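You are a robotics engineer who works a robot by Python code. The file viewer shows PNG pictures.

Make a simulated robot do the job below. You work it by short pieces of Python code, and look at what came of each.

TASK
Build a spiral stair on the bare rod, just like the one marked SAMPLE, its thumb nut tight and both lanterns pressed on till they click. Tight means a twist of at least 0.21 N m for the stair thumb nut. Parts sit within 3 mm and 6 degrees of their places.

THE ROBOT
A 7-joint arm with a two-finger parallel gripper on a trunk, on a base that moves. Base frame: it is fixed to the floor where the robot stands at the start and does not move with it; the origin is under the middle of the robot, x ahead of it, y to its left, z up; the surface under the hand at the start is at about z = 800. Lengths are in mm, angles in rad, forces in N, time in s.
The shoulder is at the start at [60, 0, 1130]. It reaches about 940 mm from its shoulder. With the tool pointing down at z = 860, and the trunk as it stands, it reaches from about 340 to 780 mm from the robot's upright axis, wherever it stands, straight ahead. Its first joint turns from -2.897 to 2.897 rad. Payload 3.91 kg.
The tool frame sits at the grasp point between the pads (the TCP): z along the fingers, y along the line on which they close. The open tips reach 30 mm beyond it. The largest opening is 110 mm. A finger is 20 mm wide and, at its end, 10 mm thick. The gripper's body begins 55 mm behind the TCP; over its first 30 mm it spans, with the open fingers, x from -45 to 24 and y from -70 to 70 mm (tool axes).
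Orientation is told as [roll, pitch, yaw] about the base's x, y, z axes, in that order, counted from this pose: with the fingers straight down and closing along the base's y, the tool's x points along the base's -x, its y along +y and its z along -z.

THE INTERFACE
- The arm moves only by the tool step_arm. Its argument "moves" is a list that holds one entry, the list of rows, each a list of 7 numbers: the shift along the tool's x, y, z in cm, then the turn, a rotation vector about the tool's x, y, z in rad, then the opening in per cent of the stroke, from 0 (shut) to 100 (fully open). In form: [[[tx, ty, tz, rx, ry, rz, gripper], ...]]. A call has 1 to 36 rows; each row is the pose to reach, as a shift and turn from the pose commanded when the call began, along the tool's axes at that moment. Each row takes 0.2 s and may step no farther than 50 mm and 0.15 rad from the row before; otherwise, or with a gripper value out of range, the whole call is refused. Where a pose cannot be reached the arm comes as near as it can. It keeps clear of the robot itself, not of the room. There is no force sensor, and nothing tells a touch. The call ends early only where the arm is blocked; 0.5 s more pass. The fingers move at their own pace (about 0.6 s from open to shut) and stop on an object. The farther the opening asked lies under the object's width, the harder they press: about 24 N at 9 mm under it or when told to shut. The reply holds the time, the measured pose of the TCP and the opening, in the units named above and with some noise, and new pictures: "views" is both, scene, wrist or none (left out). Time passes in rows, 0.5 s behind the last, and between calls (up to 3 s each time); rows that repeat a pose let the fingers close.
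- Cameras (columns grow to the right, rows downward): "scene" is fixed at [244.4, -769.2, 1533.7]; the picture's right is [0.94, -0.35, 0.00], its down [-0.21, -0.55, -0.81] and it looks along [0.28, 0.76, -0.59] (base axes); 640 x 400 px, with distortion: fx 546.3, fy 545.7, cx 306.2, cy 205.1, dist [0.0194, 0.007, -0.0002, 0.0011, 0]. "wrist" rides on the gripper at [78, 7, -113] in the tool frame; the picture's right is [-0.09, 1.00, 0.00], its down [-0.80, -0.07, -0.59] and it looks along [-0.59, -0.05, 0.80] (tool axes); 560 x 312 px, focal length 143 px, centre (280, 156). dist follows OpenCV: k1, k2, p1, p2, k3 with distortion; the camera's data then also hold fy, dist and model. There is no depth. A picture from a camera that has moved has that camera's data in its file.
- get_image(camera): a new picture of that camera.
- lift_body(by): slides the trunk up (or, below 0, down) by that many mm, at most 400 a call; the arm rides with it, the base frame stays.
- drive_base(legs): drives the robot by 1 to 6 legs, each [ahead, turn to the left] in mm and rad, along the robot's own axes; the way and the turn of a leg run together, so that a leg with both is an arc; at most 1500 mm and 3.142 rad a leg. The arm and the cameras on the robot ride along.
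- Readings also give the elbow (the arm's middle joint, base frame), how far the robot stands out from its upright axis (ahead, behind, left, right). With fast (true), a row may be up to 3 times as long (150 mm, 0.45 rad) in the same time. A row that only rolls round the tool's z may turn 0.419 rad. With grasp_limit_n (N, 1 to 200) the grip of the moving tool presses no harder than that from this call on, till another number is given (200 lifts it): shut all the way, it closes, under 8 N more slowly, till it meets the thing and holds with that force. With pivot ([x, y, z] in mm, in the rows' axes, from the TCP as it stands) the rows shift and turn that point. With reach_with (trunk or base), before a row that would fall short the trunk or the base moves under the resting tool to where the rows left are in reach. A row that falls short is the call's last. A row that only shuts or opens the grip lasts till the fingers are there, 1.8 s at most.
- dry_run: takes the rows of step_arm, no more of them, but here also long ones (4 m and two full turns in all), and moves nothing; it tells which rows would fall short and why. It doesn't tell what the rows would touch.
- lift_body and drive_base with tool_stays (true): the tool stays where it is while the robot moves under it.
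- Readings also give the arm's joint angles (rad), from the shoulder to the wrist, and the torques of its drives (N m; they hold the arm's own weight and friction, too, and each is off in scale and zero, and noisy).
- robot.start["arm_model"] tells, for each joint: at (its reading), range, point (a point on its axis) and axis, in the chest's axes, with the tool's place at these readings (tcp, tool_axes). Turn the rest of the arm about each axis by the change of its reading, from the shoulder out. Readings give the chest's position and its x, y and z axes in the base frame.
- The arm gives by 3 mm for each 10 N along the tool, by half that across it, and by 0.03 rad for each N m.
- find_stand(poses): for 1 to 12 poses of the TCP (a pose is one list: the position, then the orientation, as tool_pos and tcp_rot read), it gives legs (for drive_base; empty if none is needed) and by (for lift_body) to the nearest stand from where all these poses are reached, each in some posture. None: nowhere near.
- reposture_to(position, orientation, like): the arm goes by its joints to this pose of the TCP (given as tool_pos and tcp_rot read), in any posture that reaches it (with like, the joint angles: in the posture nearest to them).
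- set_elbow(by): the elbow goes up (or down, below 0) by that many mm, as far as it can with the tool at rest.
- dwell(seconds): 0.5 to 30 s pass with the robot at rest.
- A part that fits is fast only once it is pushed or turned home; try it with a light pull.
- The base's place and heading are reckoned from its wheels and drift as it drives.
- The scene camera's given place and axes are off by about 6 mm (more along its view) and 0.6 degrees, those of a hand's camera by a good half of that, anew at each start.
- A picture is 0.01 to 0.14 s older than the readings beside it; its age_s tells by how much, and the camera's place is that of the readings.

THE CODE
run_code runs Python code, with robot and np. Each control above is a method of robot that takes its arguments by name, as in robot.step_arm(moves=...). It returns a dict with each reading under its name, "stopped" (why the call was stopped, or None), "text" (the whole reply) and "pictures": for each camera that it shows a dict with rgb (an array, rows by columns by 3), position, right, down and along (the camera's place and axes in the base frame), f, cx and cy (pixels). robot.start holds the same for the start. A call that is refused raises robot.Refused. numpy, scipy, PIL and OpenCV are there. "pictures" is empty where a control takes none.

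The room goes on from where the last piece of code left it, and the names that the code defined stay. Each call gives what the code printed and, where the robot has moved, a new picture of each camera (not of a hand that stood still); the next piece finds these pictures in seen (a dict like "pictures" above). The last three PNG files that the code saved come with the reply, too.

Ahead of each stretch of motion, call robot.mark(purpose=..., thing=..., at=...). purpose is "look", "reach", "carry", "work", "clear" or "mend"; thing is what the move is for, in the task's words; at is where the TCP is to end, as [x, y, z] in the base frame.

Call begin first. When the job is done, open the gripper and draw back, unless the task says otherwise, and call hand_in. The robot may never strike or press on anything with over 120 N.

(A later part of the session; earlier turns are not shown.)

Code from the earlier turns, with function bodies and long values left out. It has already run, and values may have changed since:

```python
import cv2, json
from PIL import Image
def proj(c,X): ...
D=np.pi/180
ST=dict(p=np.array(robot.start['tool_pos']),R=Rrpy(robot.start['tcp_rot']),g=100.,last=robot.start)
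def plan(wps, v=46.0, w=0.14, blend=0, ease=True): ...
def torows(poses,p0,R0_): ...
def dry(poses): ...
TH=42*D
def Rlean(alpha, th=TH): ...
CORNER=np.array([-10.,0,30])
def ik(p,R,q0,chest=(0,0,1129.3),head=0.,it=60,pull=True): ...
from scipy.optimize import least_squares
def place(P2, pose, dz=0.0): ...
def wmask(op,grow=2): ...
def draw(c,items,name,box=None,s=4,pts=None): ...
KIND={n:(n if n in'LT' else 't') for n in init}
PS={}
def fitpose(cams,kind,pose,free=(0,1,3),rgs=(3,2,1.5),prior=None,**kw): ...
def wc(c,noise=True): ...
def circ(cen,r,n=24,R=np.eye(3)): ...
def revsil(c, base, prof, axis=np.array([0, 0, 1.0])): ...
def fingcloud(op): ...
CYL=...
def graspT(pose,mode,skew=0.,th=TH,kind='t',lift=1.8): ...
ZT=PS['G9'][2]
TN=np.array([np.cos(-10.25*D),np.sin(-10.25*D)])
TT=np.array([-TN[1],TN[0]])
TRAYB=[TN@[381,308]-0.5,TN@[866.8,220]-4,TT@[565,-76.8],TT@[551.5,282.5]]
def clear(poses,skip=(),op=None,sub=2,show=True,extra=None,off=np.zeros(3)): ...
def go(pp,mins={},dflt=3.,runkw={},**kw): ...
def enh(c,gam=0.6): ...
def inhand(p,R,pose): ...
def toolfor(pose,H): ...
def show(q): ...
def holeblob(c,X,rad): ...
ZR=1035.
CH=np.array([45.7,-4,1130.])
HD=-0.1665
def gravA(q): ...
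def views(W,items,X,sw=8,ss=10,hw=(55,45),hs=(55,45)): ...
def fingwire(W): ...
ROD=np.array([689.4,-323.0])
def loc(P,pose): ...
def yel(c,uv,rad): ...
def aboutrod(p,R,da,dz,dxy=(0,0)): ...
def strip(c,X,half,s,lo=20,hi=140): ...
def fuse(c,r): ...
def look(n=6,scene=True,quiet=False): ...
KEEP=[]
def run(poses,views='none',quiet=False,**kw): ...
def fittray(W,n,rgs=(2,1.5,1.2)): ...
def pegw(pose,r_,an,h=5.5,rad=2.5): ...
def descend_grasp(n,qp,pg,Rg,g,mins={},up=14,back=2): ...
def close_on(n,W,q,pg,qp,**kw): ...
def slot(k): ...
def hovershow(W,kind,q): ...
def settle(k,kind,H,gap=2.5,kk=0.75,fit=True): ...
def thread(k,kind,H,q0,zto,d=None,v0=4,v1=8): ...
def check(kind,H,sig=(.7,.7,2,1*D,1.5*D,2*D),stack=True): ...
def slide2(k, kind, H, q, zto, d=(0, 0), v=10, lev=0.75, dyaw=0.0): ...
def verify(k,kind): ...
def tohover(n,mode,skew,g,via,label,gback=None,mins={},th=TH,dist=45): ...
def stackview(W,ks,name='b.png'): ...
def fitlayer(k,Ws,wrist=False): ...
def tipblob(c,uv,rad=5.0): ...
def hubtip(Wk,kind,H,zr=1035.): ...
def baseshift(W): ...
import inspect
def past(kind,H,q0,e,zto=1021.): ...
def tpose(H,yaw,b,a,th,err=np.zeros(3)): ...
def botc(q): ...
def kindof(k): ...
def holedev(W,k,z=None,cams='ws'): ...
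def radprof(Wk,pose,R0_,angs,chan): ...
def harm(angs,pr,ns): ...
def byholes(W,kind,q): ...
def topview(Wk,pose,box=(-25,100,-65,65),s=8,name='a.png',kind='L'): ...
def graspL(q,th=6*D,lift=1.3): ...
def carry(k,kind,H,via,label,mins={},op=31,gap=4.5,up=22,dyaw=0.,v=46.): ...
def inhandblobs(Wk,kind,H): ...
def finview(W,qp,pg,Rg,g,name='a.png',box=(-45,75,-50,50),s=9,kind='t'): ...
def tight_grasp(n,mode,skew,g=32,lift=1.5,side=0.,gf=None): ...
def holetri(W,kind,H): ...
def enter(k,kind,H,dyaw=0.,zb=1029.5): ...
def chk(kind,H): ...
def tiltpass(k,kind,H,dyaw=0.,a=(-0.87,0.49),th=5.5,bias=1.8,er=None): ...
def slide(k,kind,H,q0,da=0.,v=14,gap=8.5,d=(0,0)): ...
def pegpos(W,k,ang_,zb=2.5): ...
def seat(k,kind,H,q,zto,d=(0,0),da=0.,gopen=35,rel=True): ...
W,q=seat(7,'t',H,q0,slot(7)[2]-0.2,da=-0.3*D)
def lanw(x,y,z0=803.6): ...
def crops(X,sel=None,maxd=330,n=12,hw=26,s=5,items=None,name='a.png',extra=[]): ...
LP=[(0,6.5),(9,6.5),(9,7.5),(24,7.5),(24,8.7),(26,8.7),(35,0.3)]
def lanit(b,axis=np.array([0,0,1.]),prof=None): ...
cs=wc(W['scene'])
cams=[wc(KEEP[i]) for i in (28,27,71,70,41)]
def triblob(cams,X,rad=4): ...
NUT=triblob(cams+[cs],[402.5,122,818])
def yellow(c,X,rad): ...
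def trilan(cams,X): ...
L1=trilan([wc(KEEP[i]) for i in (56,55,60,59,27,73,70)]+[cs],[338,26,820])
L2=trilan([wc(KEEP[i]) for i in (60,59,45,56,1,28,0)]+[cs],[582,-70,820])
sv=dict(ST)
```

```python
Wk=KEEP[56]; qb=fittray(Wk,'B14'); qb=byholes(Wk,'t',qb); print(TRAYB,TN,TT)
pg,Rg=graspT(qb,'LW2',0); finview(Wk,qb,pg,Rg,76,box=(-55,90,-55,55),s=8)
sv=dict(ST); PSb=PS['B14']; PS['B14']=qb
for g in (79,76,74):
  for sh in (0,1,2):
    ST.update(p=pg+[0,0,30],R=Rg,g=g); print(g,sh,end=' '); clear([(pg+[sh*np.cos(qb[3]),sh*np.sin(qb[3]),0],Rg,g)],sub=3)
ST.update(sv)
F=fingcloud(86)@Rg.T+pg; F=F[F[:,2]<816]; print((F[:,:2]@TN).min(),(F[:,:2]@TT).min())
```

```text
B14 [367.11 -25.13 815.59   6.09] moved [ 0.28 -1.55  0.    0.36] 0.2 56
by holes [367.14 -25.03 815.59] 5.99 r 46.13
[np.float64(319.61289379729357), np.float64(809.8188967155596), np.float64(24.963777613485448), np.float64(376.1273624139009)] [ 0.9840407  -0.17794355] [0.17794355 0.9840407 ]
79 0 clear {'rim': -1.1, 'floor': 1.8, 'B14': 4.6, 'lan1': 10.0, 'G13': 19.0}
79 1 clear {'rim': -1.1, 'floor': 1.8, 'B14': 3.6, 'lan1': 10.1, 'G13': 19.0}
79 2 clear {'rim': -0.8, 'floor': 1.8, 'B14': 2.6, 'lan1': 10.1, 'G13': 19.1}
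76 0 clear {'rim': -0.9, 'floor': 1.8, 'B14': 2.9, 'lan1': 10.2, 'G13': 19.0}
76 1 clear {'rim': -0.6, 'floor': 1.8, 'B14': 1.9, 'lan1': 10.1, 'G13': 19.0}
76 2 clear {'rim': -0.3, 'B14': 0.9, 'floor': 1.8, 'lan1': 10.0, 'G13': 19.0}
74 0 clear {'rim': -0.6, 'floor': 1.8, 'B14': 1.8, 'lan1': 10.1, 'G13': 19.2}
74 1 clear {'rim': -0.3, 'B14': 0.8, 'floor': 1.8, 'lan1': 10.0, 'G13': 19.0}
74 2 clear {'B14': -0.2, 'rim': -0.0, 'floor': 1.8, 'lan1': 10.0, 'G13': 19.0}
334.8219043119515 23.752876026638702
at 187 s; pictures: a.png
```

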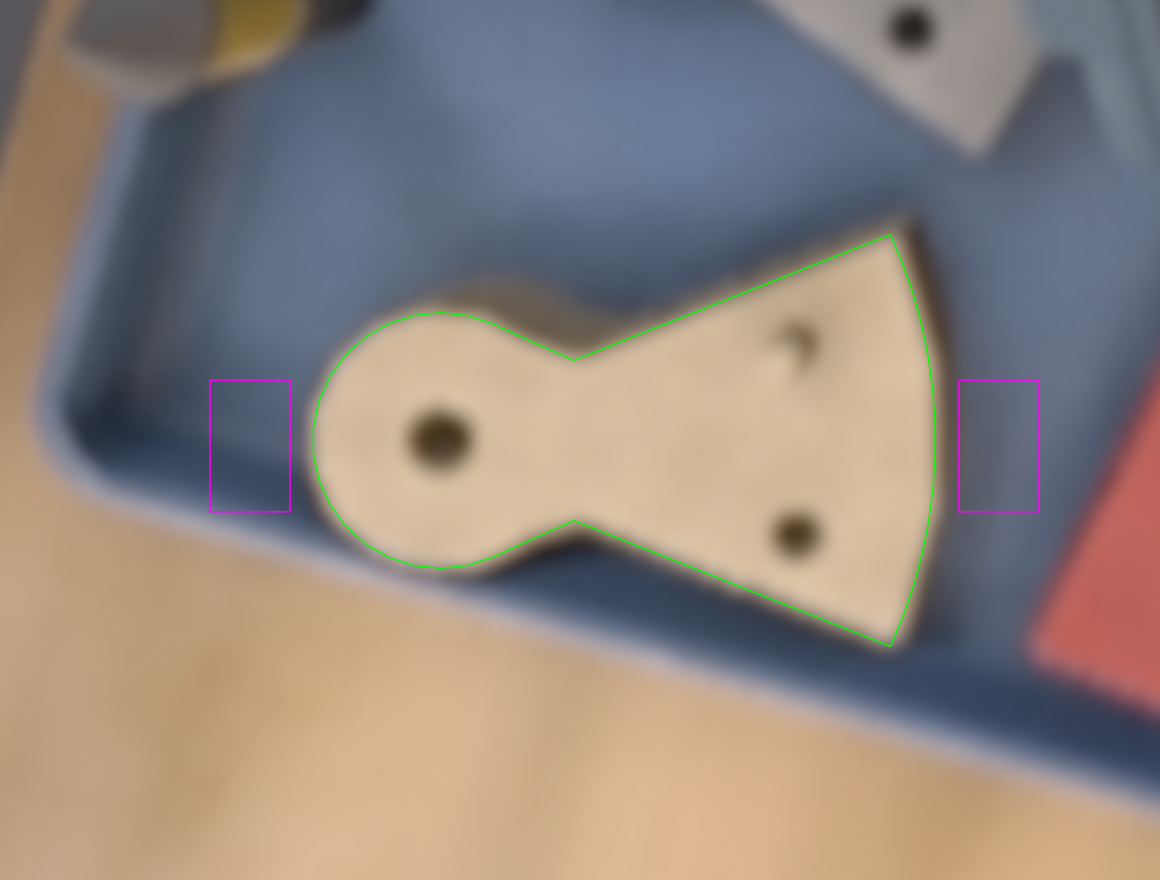

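```python
robot.mark(purpose='clear',thing='seventh layer tread',at=list(map(float,ST['p']-45*ST['R'][:,2])))
W,qp=tohover('B12','LW2',0,82,[([570,-190,975],Rlean(132),60),([420,150,925],Rlean(118),82)],'eighth layer tread (wood)')
q7,dev=fitlayer(7,[W]); stackview(W,[6,7]); holedev(W,7,slot(7)[2]+0.7,cams='s'); qh=byholes(W,'t',qp)
```

```text
clear {'t7': 2.7, 'sL': 4.2, 'rod': 14.6, 't5': 15.7}
t 191.3 open 90.5 q [-1.81  1.09 -0.84  2.12  0.18  0.57 -1.22] chest z 1130.1
at [408.98 196.44 873.76] err [-0.7   0.98 -0.31] [-0.11  0.01  0.3 ]
B12 [397.77 167.16 815.59  27.44] moved [ 0.47 -1.85  0.    0.54] 0.19 44
layer 7 hub off [1.25 0.4 ] dyaw 0.6 peg r 47.07 peg dev 1.55 0.2 81
scene: layer 7 dz 1.55 dyaw -0.06 0.25 80
hole 7 dev,r (wrist; scene) [ 1.21 46.37]
by holes [397.47 167.33 815.59] 26.94 r 46.24
at 191 s; pictures: scene, wrist, a.png, b.png
```

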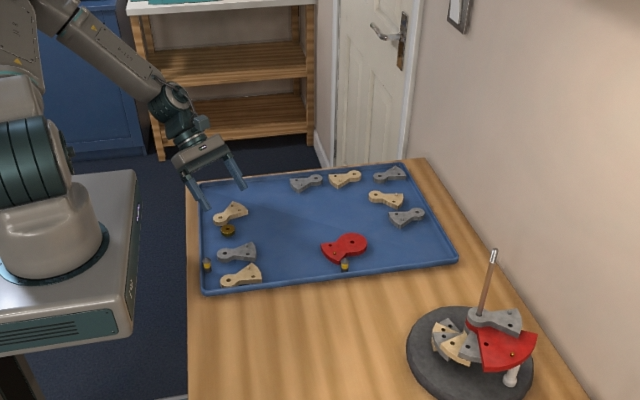

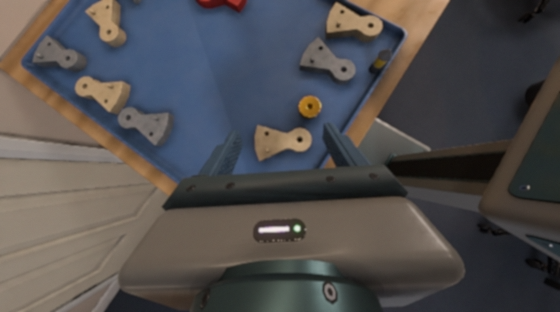

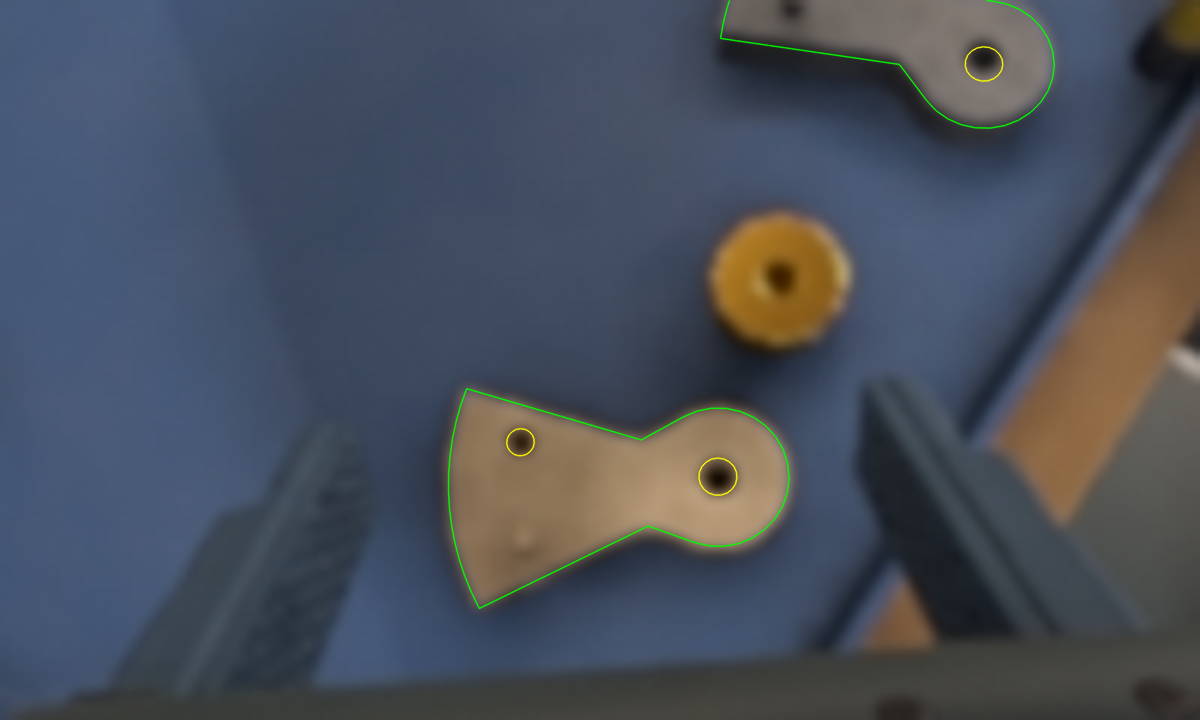

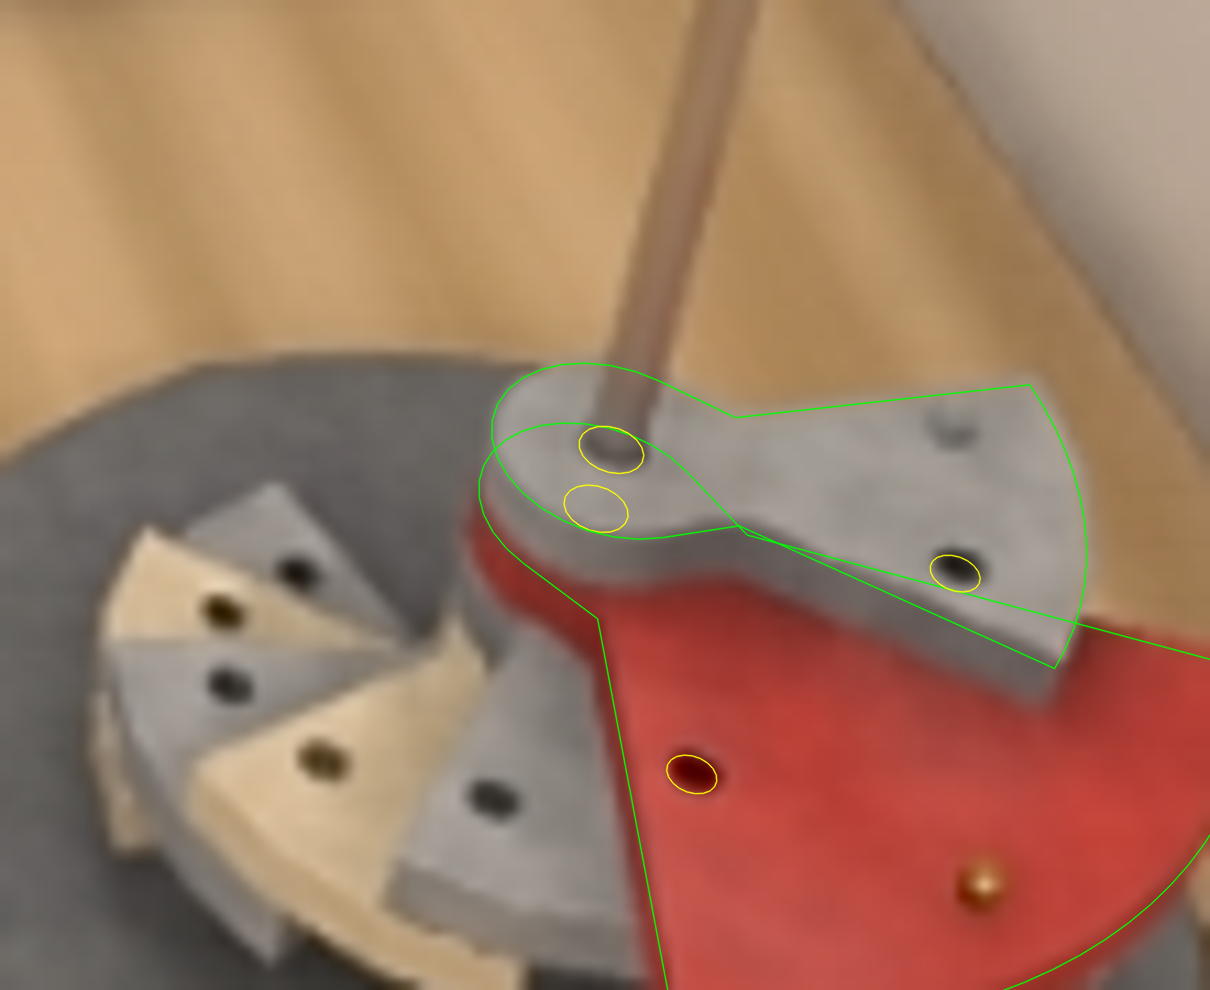

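```python
qp=np.r_[(qp[:2]+qh[:2])/2,ZT,(qp[3]+qh[3])/2]
pg,Rg=graspT(qp,'LW2',0,lift=1.5)
W,q=descend_grasp('B12',qp,pg,Rg,79)
def close2(n,W,q,pg,qp,tol=0.8):
    # centre along the closing line and along the pads, then shut
    d=(pg+np.r_[q[:2]-qp[:2],0])-W['p']; d[2]=np.clip(d[2],-1,2); print('centre by',d.round(2)); p=ST['p']+d*(np.linalg.norm(d)>tol)
    r=run(([(p,ST['R'],ST['g'])] if np.linalg.norm(d)>tol else [])+[(p,ST['R'],0)]); W=look()
    q=fitpose([(wc(W),wmask(W['op'],1))],KIND[n],q,rgs=(2,1.5,1.2),thr=2.5)[0]; qh=byholes(W,KIND[n],q); print(show(q)); q=np.r_[(q[:2]+qh[:2])/2,ZT,0.4*q[3]+0.6*qh[3]]
    H=inhand(W['p'],W['R'],q); print('H',H[1].round(2),'corner z',(W['p']+W['R']@CORNER)[2].round(2)); return W,q,H
W,q,H=close2('B12',W,q,pg,qp)
views(W,[('t',q)],place(np.array([[20.,0]]),q)[0],hw=(62,45))
```

```text
clear {'floor': 1.4, 'B12': 4.6, 'rim': 10.9, 'nut': 13.5}
t 192.6 open 86.6 q [-1.76  1.16 -0.77  2.1   0.21  0.49 -1.2 ] chest z 1130.1
at [412.6  188.55 834.78] err [-0.4   0.53  0.4 ] [ 0.17 -0.09  0.25]
off target [ 0.3  -0.45  0.71]
B12 [397.79 167.65 815.59  27.45] moved [0.17 0.41 0.   0.26] 0.17 38
centre by [-0.13  0.86 -0.71]
t 193.7 open 76.0 q [-1.76  1.16 -0.77  2.09  0.2   0.5  -1.2 ] chest z 1130.1
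at [412.52 189.34 834.26] err [-0.35  0.46  0.59] [-0.01  0.05  0.3 ]
by holes [397.51 167.82 815.59] 27.08 r 46.01
[397.73 167.81 815.59  27.6 ]
H [-3.29 23.09 22.13] corner z 805.26
at 194 s; pictures: scene, wrist, a.png, b.png
```

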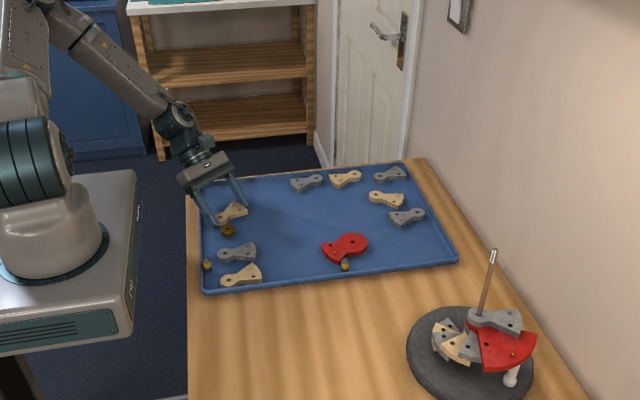

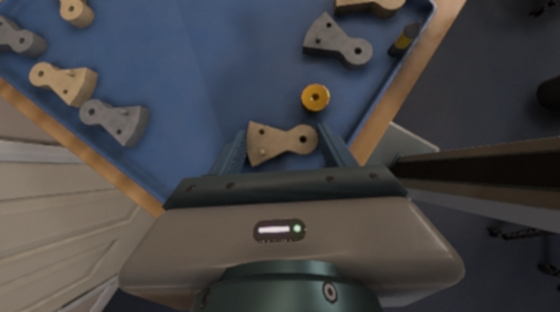

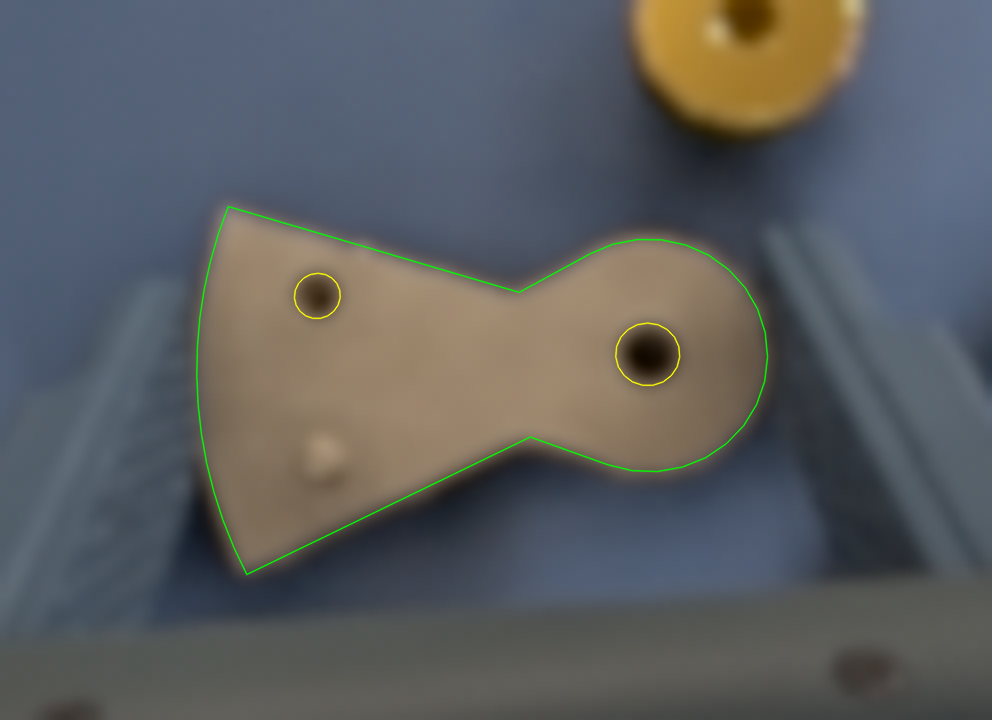

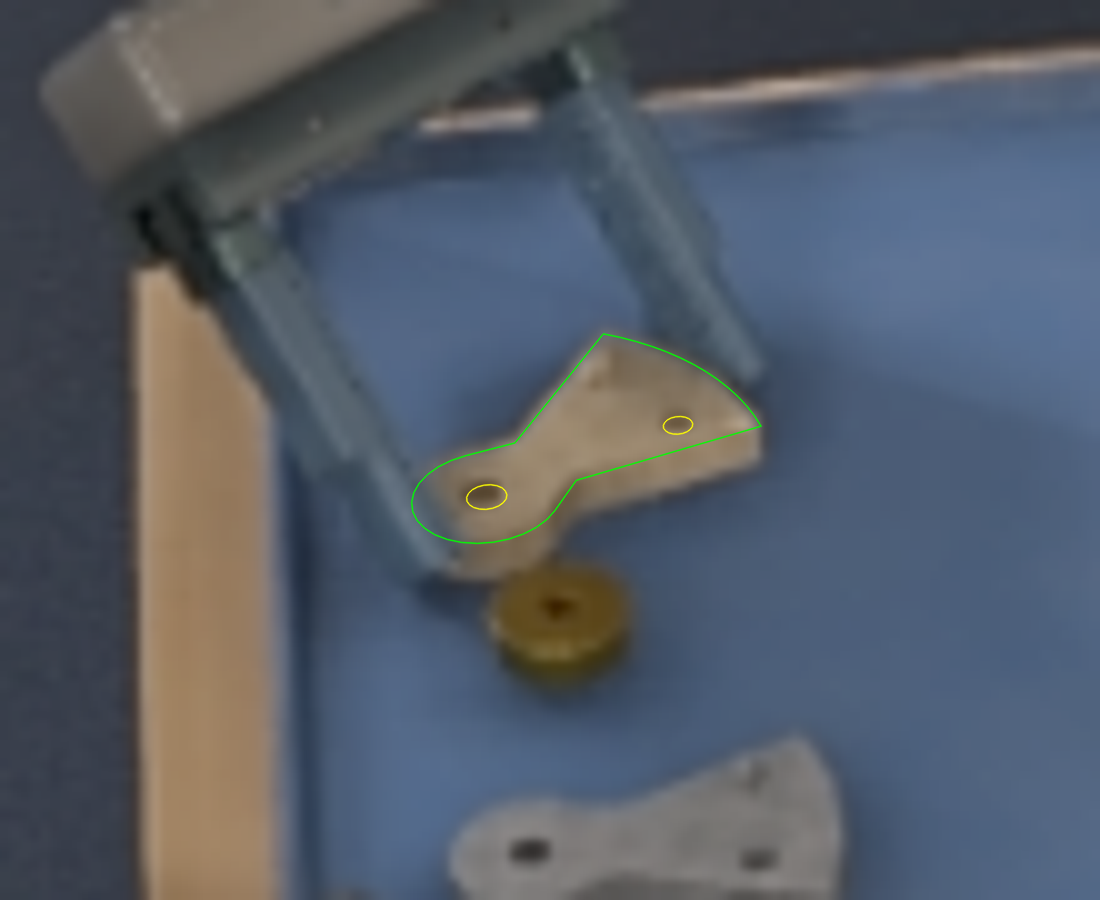

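```python
PS.pop('B12'); EH=np.array([-0.1,0.6,0.6])
W,q0=carry(8,'t',H,[([470,100,945],Rlean(112),0),([680,-200,1078],Rlean(90),0)],'eighth layer tread (wood)',op=76,dyaw=0.4*D)
print('off',(botc(q0)-np.r_[ROD,ZR]).round(2)); holetri(W,'t',H); hovershow(W,'t',q0)
```

```text
held-rod 20.6 rows 20
clear {'floor': 3.9, 'rod': 12.0, 'nut': 12.3, 'rim': 15.3}
t 198.2 open 0.0 q [-0.37  1.04 -0.94  1.21  0.08  0.92 -1.85] chest z 1130.5
at [ 713.21 -312.71 1069.2 ] err [-0.28 -0.11 -0.38] [ 0.01 -0.06  0.09]
by H [ 689.35 -323.44 1050.49  356.19    0.02   -0.06]
off [-0.03 -0.44  3.49]
hole off by H: radial -3.57, turn 1.75 deg, droop 4.43 deg [-2.7 -1.5 -5.7  0.4]
at 198 s; pictures: scene, wrist, c.png, a.png, b.png
```

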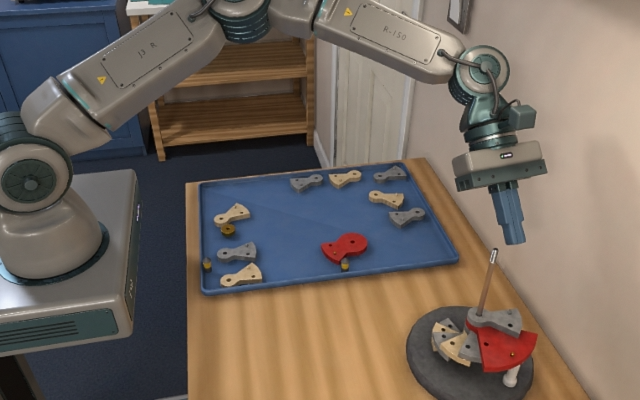

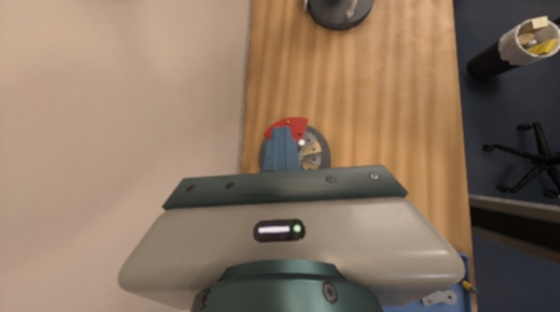

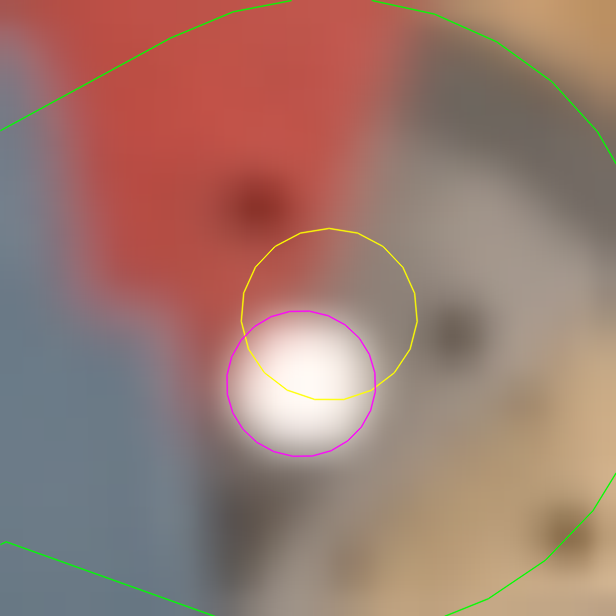

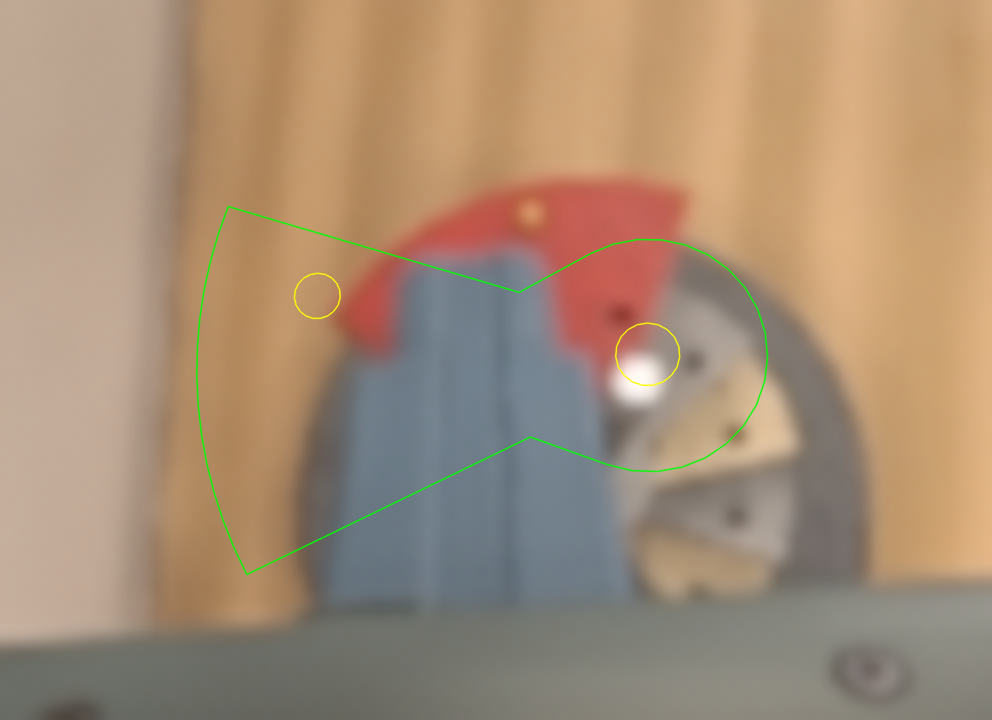

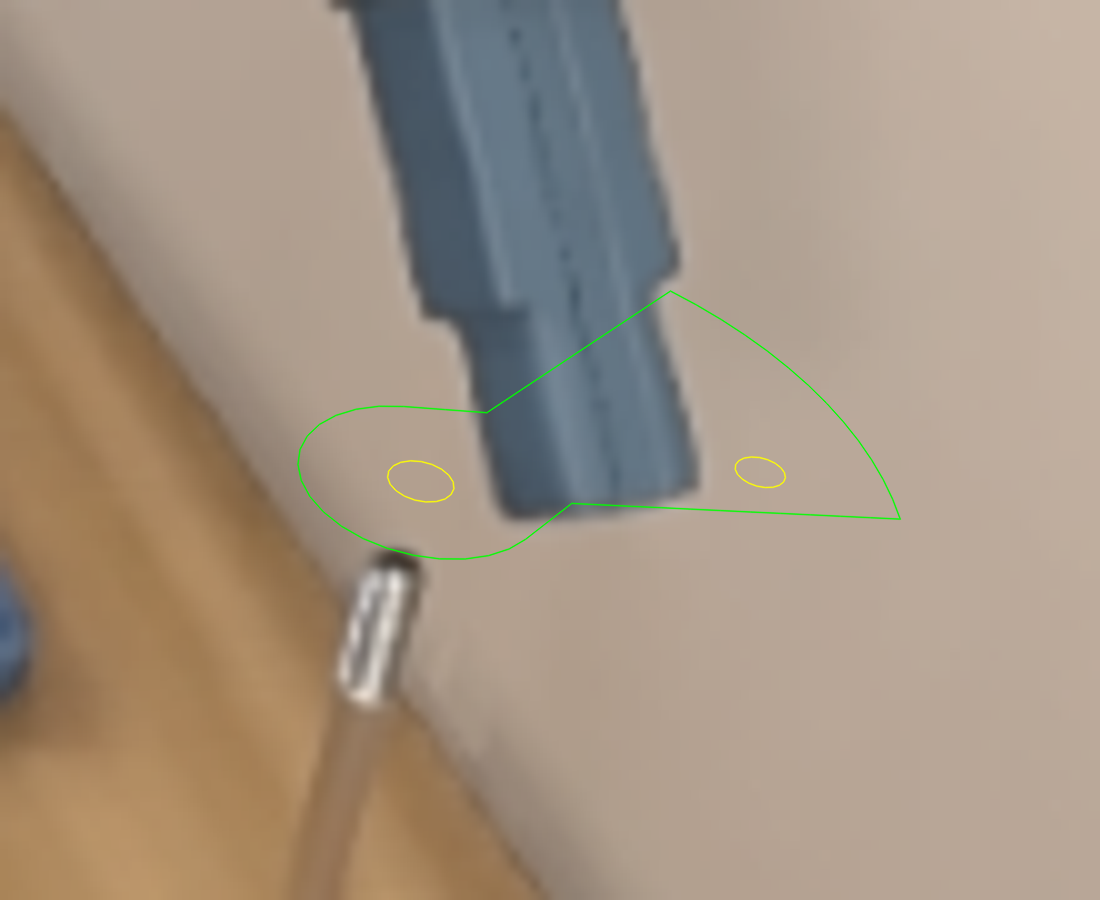

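```python
cs=wc(W['scene']); q,e,n=fitpose([(cs,np.zeros(cs['rgb'].shape[:2],bool))],'t',np.r_[399,163,ZT,22*D],rgs=(3,2,1.5,1.2),thr=3); print(show(q),e,n); PS['B12']=q; KIND['B12']='t'
u=proj(cs,q[:3])[0].astype(int); draw(enh(cs,0.8),[('t',q),circ(NUT,15)],'a.png',(u[0]-25,u[1]-30,u[0]+45,u[1]+30),12)
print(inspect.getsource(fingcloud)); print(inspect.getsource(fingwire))
tiles=[]
for i,Wk in((38,KEEP[43]),(74,KEEP[75]),(0,KEEP[-1])):
    c=wc(Wk['scene']); X=Wk['p']+Wk['R']@[0,0,18]; u=proj(c,X)[0].astype(int)
    draw(enh(c,0.7),fingwire(Wk['p'],Wk['R'],Wk['op']),'b.png',(u[0]-20,u[1]-22,u[0]+20,u[1]+18),11); a=np.array(Image.open('b.png'))
    draw(enh(c,0.7),[],'b.png',(u[0]-20,u[1]-22,u[0]+20,u[1]+18),11); tiles.append(np.vstack([a,np.array(Image.open('b.png'))]))
Image.fromarray(np.hstack(tiles)).save('b.png')
```

```text
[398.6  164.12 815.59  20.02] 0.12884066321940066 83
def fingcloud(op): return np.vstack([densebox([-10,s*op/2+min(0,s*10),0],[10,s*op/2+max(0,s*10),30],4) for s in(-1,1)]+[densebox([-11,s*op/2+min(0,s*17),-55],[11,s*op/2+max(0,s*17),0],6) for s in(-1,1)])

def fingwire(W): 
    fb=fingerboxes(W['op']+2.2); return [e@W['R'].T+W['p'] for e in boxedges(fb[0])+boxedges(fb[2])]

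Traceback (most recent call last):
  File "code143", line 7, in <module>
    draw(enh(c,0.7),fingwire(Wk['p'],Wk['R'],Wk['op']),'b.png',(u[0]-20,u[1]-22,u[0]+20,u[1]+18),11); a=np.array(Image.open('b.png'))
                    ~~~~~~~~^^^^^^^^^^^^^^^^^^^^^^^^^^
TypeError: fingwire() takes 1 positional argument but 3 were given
at 198 s; pictures: a.png
```

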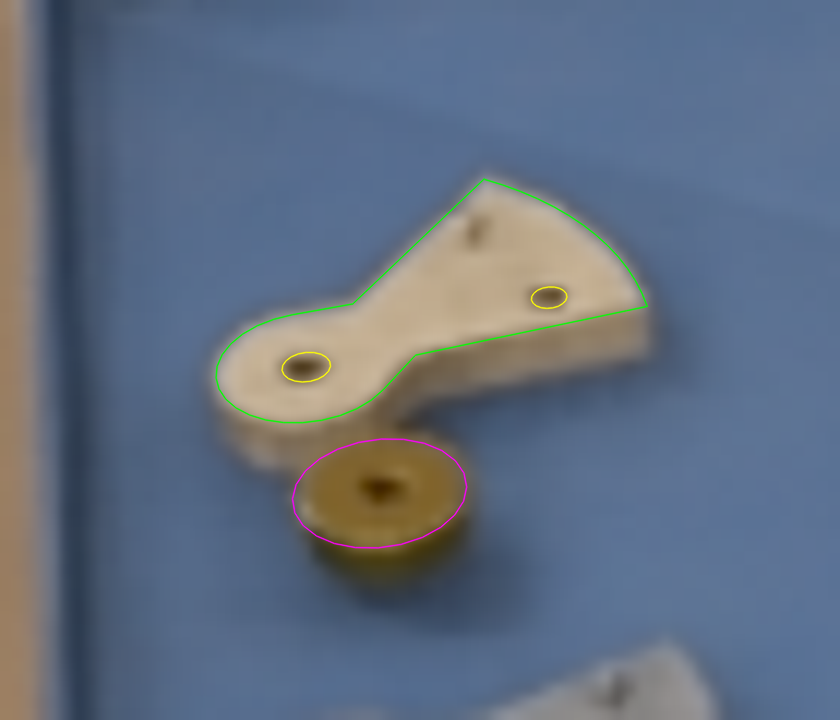

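```python
print([(i,round(k['op'],1),k['p'].round().tolist()) for i,k in enumerate(KEEP) if 26<=i<=50])
def fview(ids,hw=20,s=11,cam='s'):
    tiles=[]
    for i in ids:
        Wk=KEEP[i]; c=wc(Wk['scene']); X=Wk['p']+Wk['R']@[0,0,16]; u=proj(c,X)[0].astype(int); b=(u[0]-hw,u[1]-hw,u[0]+hw,u[1]+hw)
        draw(enh(c,0.7),fingwire(Wk),'b.png',b,s); a=np.array(Image.open('b.png'))
        draw(enh(c,0.7),[],'b.png',b,s); tiles.append(np.vstack([a,np.array(Image.open('b.png'))]))
    Image.fromarray(np.hstack(tiles)).save('b.png')
fview([42,len(KEEP)-1,76])
```

```text
[(26, 88.0, [667.0, -308.0, 874.0]), (27, 88.0, [532.0, 115.0, 874.0]), (28, 86.7, [528.0, 106.0, 835.0]), (29, 76.0, [530.0, 106.0, 835.0]), (30, 76.0, [664.0, -324.0, 1071.0]), (31, 76.0, [664.0, -322.0, 1053.0]), (32, 76.0, [665.0, -322.0, 1043.0]), (33, 76.0, [665.0, -322.0, 1043.0]), (34, 76.0, [663.0, -322.0, 1043.0]), (35, 76.0, [661.0, -321.0, 1040.0]), (36, 76.0, [664.0, -322.0, 1039.0]), (37, 76.0, [665.0, -323.0, 896.0]), (38, 76.0, [665.0, -323.0, 888.0]), (39, 88.0, [665.0, -322.0, 887.0]), (40, 90.0, [609.0, 189.0, 876.0]), (41, 86.6, [608.0, 181.0, 835.0]), (42, 76.7, [608.0, 182.0, 834.0]), (43, 0.2, [665.0, -329.0, 1072.0]), (44, 44.1, [658.0, 68.0, 876.0]), (45, 39.0, [650.0, 67.0, 835.0]), (46, 30.3, [650.0, 66.0, 834.0]), (47, 30.3, [650.0, 66.0, 834.0]), (48, 30.3, [695.0, -311.0, 1070.0]), (49, 30.3, [695.0, -311.0, 1070.0]), (50, 30.3, [695.0, -309.0, 1059.0])]
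at 198 s; pictures: b.png
```

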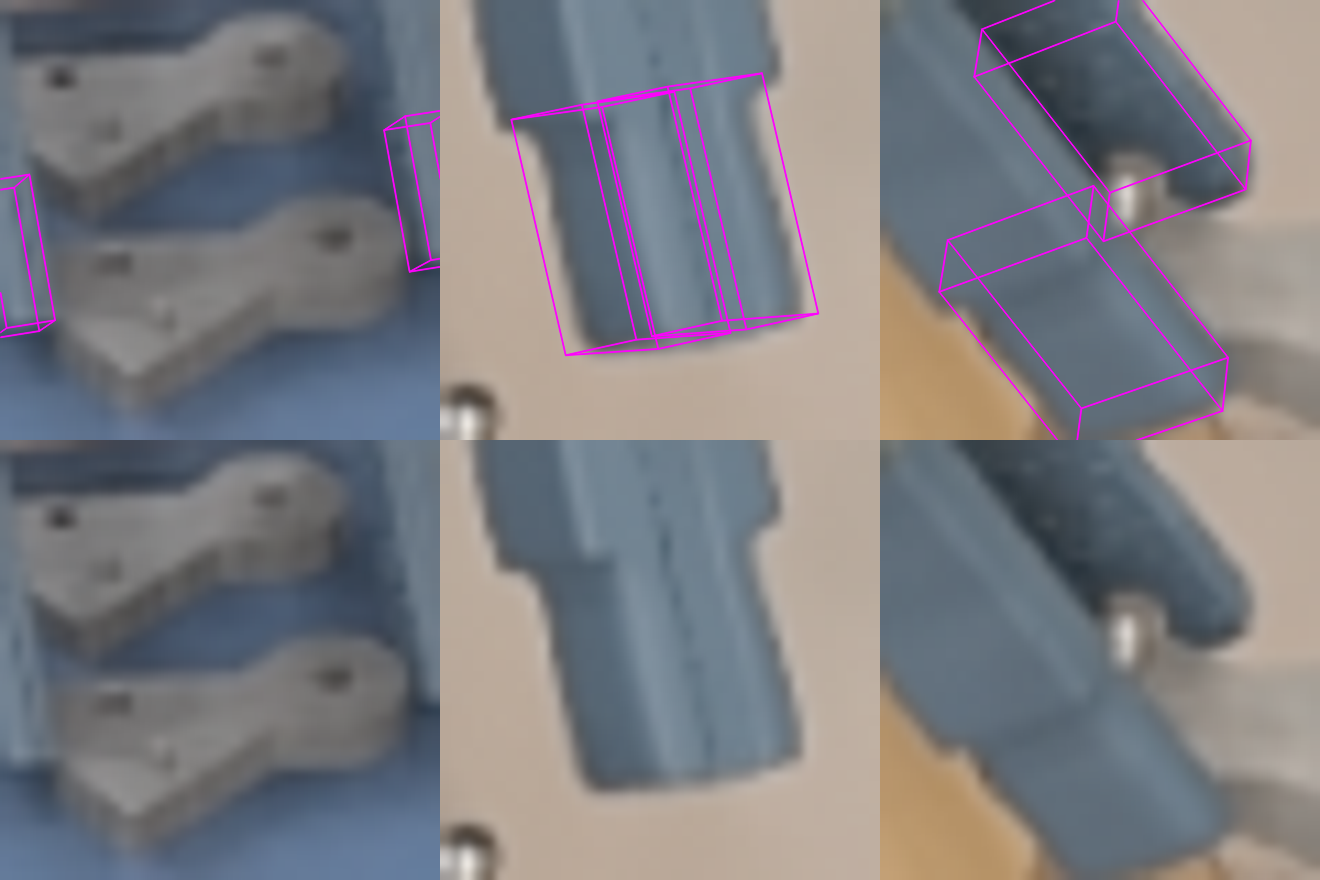

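```python
ST['g']=0
def test(n,mode,skew,k,th=TH):
    pg,Rg=graspT(PS[n],mode,skew,th); Hh=inhand(pg,Rg,PS[n]); ps,Rs=toolfor(slot(k),Hh); ph,_=toolfor(np.r_[ROD,1060,slot(k)[3]],Hh)
    sv=dict(ST); ST.update(p=pg+[0,0,25],R=Rg,g=33); print(n,k,'tray',end=' '); clear([(pg,Rg,33)],sub=3)
    ST.update(p=ph,R=Rs,g=28); print('  rod',end=' '); clear([((ph+ps)/2,Rs,28),(ps,Rs,28),(ps,Rs,35)],sub=4); ST.update(sv)
    return [(pg+[0,0,120],Rg,35),(pg,Rg,35),(pg+[0,0,120],Rg,0),(ph,Rs,0),(ps,Rs,0),(ps-80*Rs[:,2],Rs,35)]
w8=test('B2','Bk',-7.5,8); w9=test('G1','Bk',-7.5,9); w10=test('B12','F',7.5,10); test('B12','F',22.5,10); test('G13','F',-7.5,11); test('G6','F',-7.5,11); test('B5','F',-7.5,12)
print(robot.dry_run(moves=[torows(w8,ST['p'],ST['R'])])['text'])
print(robot.dry_run(moves=[torows(w8+w9,ST['p'],ST['R'])])['text'])
q=ST['last']['joint angles']
sv=dict(ST)
for p,R,g in plan(w8+w9+w10)[::4]:
    q,e1,e2=ik(p,R,q,CH,HD); print(p.round(),q.round(2),round(e1,1))
```

```text
B2 8 tray clear {'floor': 1.8, 'B2': 2.2}
  rod clear {'t7': 1.8, 'rod': 11.4, 'sL': 13.8}
G1 9 tray clear {'floor': 1.8, 'G1': 2.2}
  rod clear {'rod': 11.4, 't7': 13.8}
B12 10 tray clear {'nut': -2.1, 'floor': 1.8, 'B12': 2.2, 'rim': 15.0}
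  rod clear {'rod': 11.4}
B12 10 tray clear {'nut': -1.2, 'floor': 1.8, 'B12': 2.2, 'rim': 12.8}
  rod clear {'rod': 11.4}
G13 11 tray clear {'floor': 1.8, 'G13': 2.2, 'lan1': 7.1}
  rod clear {'rod': 11.4}
G6 11 tray clear {'rim': 1.4, 'floor': 1.8, 'G6': 2.2, 'B5': 16.3}
  rod clear {'rod': 11.4}
B5 12 tray clear {'rim': 1.8, 'floor': 1.8, 'B5': 2.2}
  rod clear {'rod': 11.4}
every row is in reach
every row is in reach
[ 715. -290. 1064.] [ 0.06  0.83 -0.    1.26 -0.84  1.07 -1.33] 0.0
[ 724. -113. 1018.] [-0.22  0.78  0.    1.52 -0.96  0.92 -1.16] 0.0
[733.  64. 972.] [-0.5   0.86  0.    1.52 -1.03  0.85 -1.1 ] 0.0
[736. 133. 848.] [-0.6   1.12 -0.    1.39 -1.16  0.78 -0.94] 0.0
[729.  80. 969.] [-0.51  0.82  0.    1.62 -1.16  0.71 -1.1 ] 0.0
[ 706.  -96. 1017.] [-0.14  0.59 -0.    1.91 -1.64  0.32 -1.12] 0.0
[ 683. -271. 1065.] [ 0.3   0.53  0.01  1.83 -2.02 -0.13 -1.25] 0.0
[ 676. -320.  950.] [ 0.82  0.87  0.58  1.78 -2.41  0.13 -1.29] 0.0
[ 651. -223.  987.] [ 0.77  0.7   0.65  2.03 -2.48  0.25 -1.08] 0.0
[704. -48. 973.] [ 0.09  0.66  0.27  1.98 -2.44  0.3  -0.72] 0.0
[757. 127. 959.] [-0.46  0.8  -0.    1.7  -1.78  0.25 -1.07] 0.0
[775. 189. 847.] [-0.54  1.09  0.    1.49 -1.92  0.31 -0.86] 0.0
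[764. 129. 969.] [-0.44  0.79 -0.    1.69 -1.77  0.2  -1.14] 0.0
[ 731.  -47. 1011.] [ 0.25  0.65  0.41  1.88 -2.39  0.09 -1.05] 0.0
[ 697. -222. 1053.] [ 0.32  0.59  0.    1.76 -1.95 -0.49 -1.72] 0.0
[ 677. -327. 1005.] [ 0.51  0.77 -0.    1.58 -2.02 -0.67 -1.87] 0.0
[ 617. -320. 1003.] [ 0.55  0.65  0.    1.84 -1.8  -0.57 -2.06] 0.0
[ 576. -224.  994.] [-0.06  0.5  -0.38  2.26 -0.5  -0.38 -2.6 ] 0.0
[ 536. -128.  984.] [-0.99  0.71 -0.98  2.36  0.43 -0.1  -2.54] 0.0
[495. -32. 974.] [-0.49  0.54 -0.02  2.21 -0.99  0.88 -0.51] 0.0
[454.  65. 965.] [-0.62  0.65  0.    2.   -0.45  1.15 -0.31] 0.0
[414. 160. 955.] [-0.69  0.73  0.    1.88 -0.01  1.27 -0.01] 0.0
[410. 170. 880.] [-0.69  0.89  0.    1.84  0.03  1.14  0.02] 0.0
[464.  78. 978.] [-0.51  0.7  -0.    1.84 -0.17  1.32 -0.15] 0.0
[ 555.  -76. 1018.] [-0.23  0.71 -0.    1.66 -0.47  1.39 -0.5 ] 0.0
[ 647. -230. 1058.] [-0.    0.83 -0.    1.29 -0.67  1.41 -0.92] 0.0
[ 695. -312.  993.] [ 0.1   1.06 -0.    1.01 -0.74  1.33 -1.08] 0.0
at 198 s; pictures: scene, wrist
```

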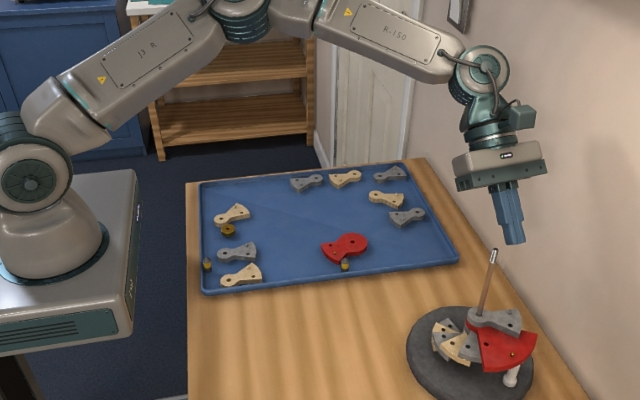

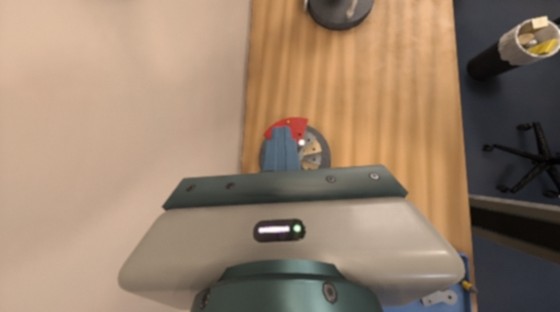

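```python
pg,Rg=graspT(PS['B2'],'Bk',-7.5); pre=pg+[0,0,34]-8*Rg[:,2]
pp=plan([(ST['p']+[0,60,8],Rlean(90),15),([725,90,920],Rlean(128),40),(pre,Rg,40,35)],blend=2)
robot.mark(purpose='mend',thing='eighth layer tread (wood), after the first one slipped out',at=list(map(float,pg)))
r=go(pp,op=None); W=look(); qp=fittray(W,'B2'); qh=byholes(W,'t',qp); qp=np.r_[(qp[:2]+qh[:2])/2,ZT,(qp[3]+qh[3])/2]
draw(wc(W),[(KIND[k],PS[k]) for k in PS if k!='B2']+[('t',qp)],'c.png',(180,60,380,180),6)
pg,Rg=graspT(qp,'Bk',-7.5,lift=1.5)
W,q=descend_grasp('B2',qp,pg,Rg,35)
W,q,H=close2('B2',W,q,pg,qp)
views(W,[('t',q)],place(np.array([[20.,0]]),q)[0],hw=(62,45))
```

```text
clear {'rod': 11.2}
t 201.5 open 43.4 q [-1.09  1.25 -0.8   1.43  0.02  0.51 -1.68] chest z 1130.8
at [731.36 137.29 875.08] err [-1.42  0.28  0.76] [-0.23 -0.01 -0.04]
B2 [744.73 122.41 815.59 319.26] moved [ 0.02 -1.13  0.    0.22] 0.16 30
by holes [744.4  122.57 815.59] -41.41 r 46.13
clear {'floor': 1.4, 'B2': 3.2}
t 202.9 open 38.3 q [-1.05  1.33 -0.77  1.38  0.02  0.48 -1.64] chest z 1130.8
at [737.31 132.08 834.52] err [-0.3   0.38  1.2 ] [-0.29 -0.09  0.06]
off target [1.11 0.1  0.44]
B2 [745.4  122.24 815.59 318.21] moved [ 0.83 -0.25  0.   -0.72] 0.21 27
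centre by [-0.28 -0.35 -0.44]
t 203.7 open 30.6 q [-1.05  1.32 -0.77  1.38  0.02  0.48 -1.64] chest z 1130.7
at [736.97 132.67 834.13] err [-0.64  0.97  0.81] [0.18 0.1  0.07]
by holes [745.18 122.98 815.59] -41.77 r 45.97
[745.67 123.28 815.59 316.72]
H [-2.78  0.06 22.33] corner z 805.06
at 204 s; pictures: scene, wrist, c.png, a.png, b.png
```

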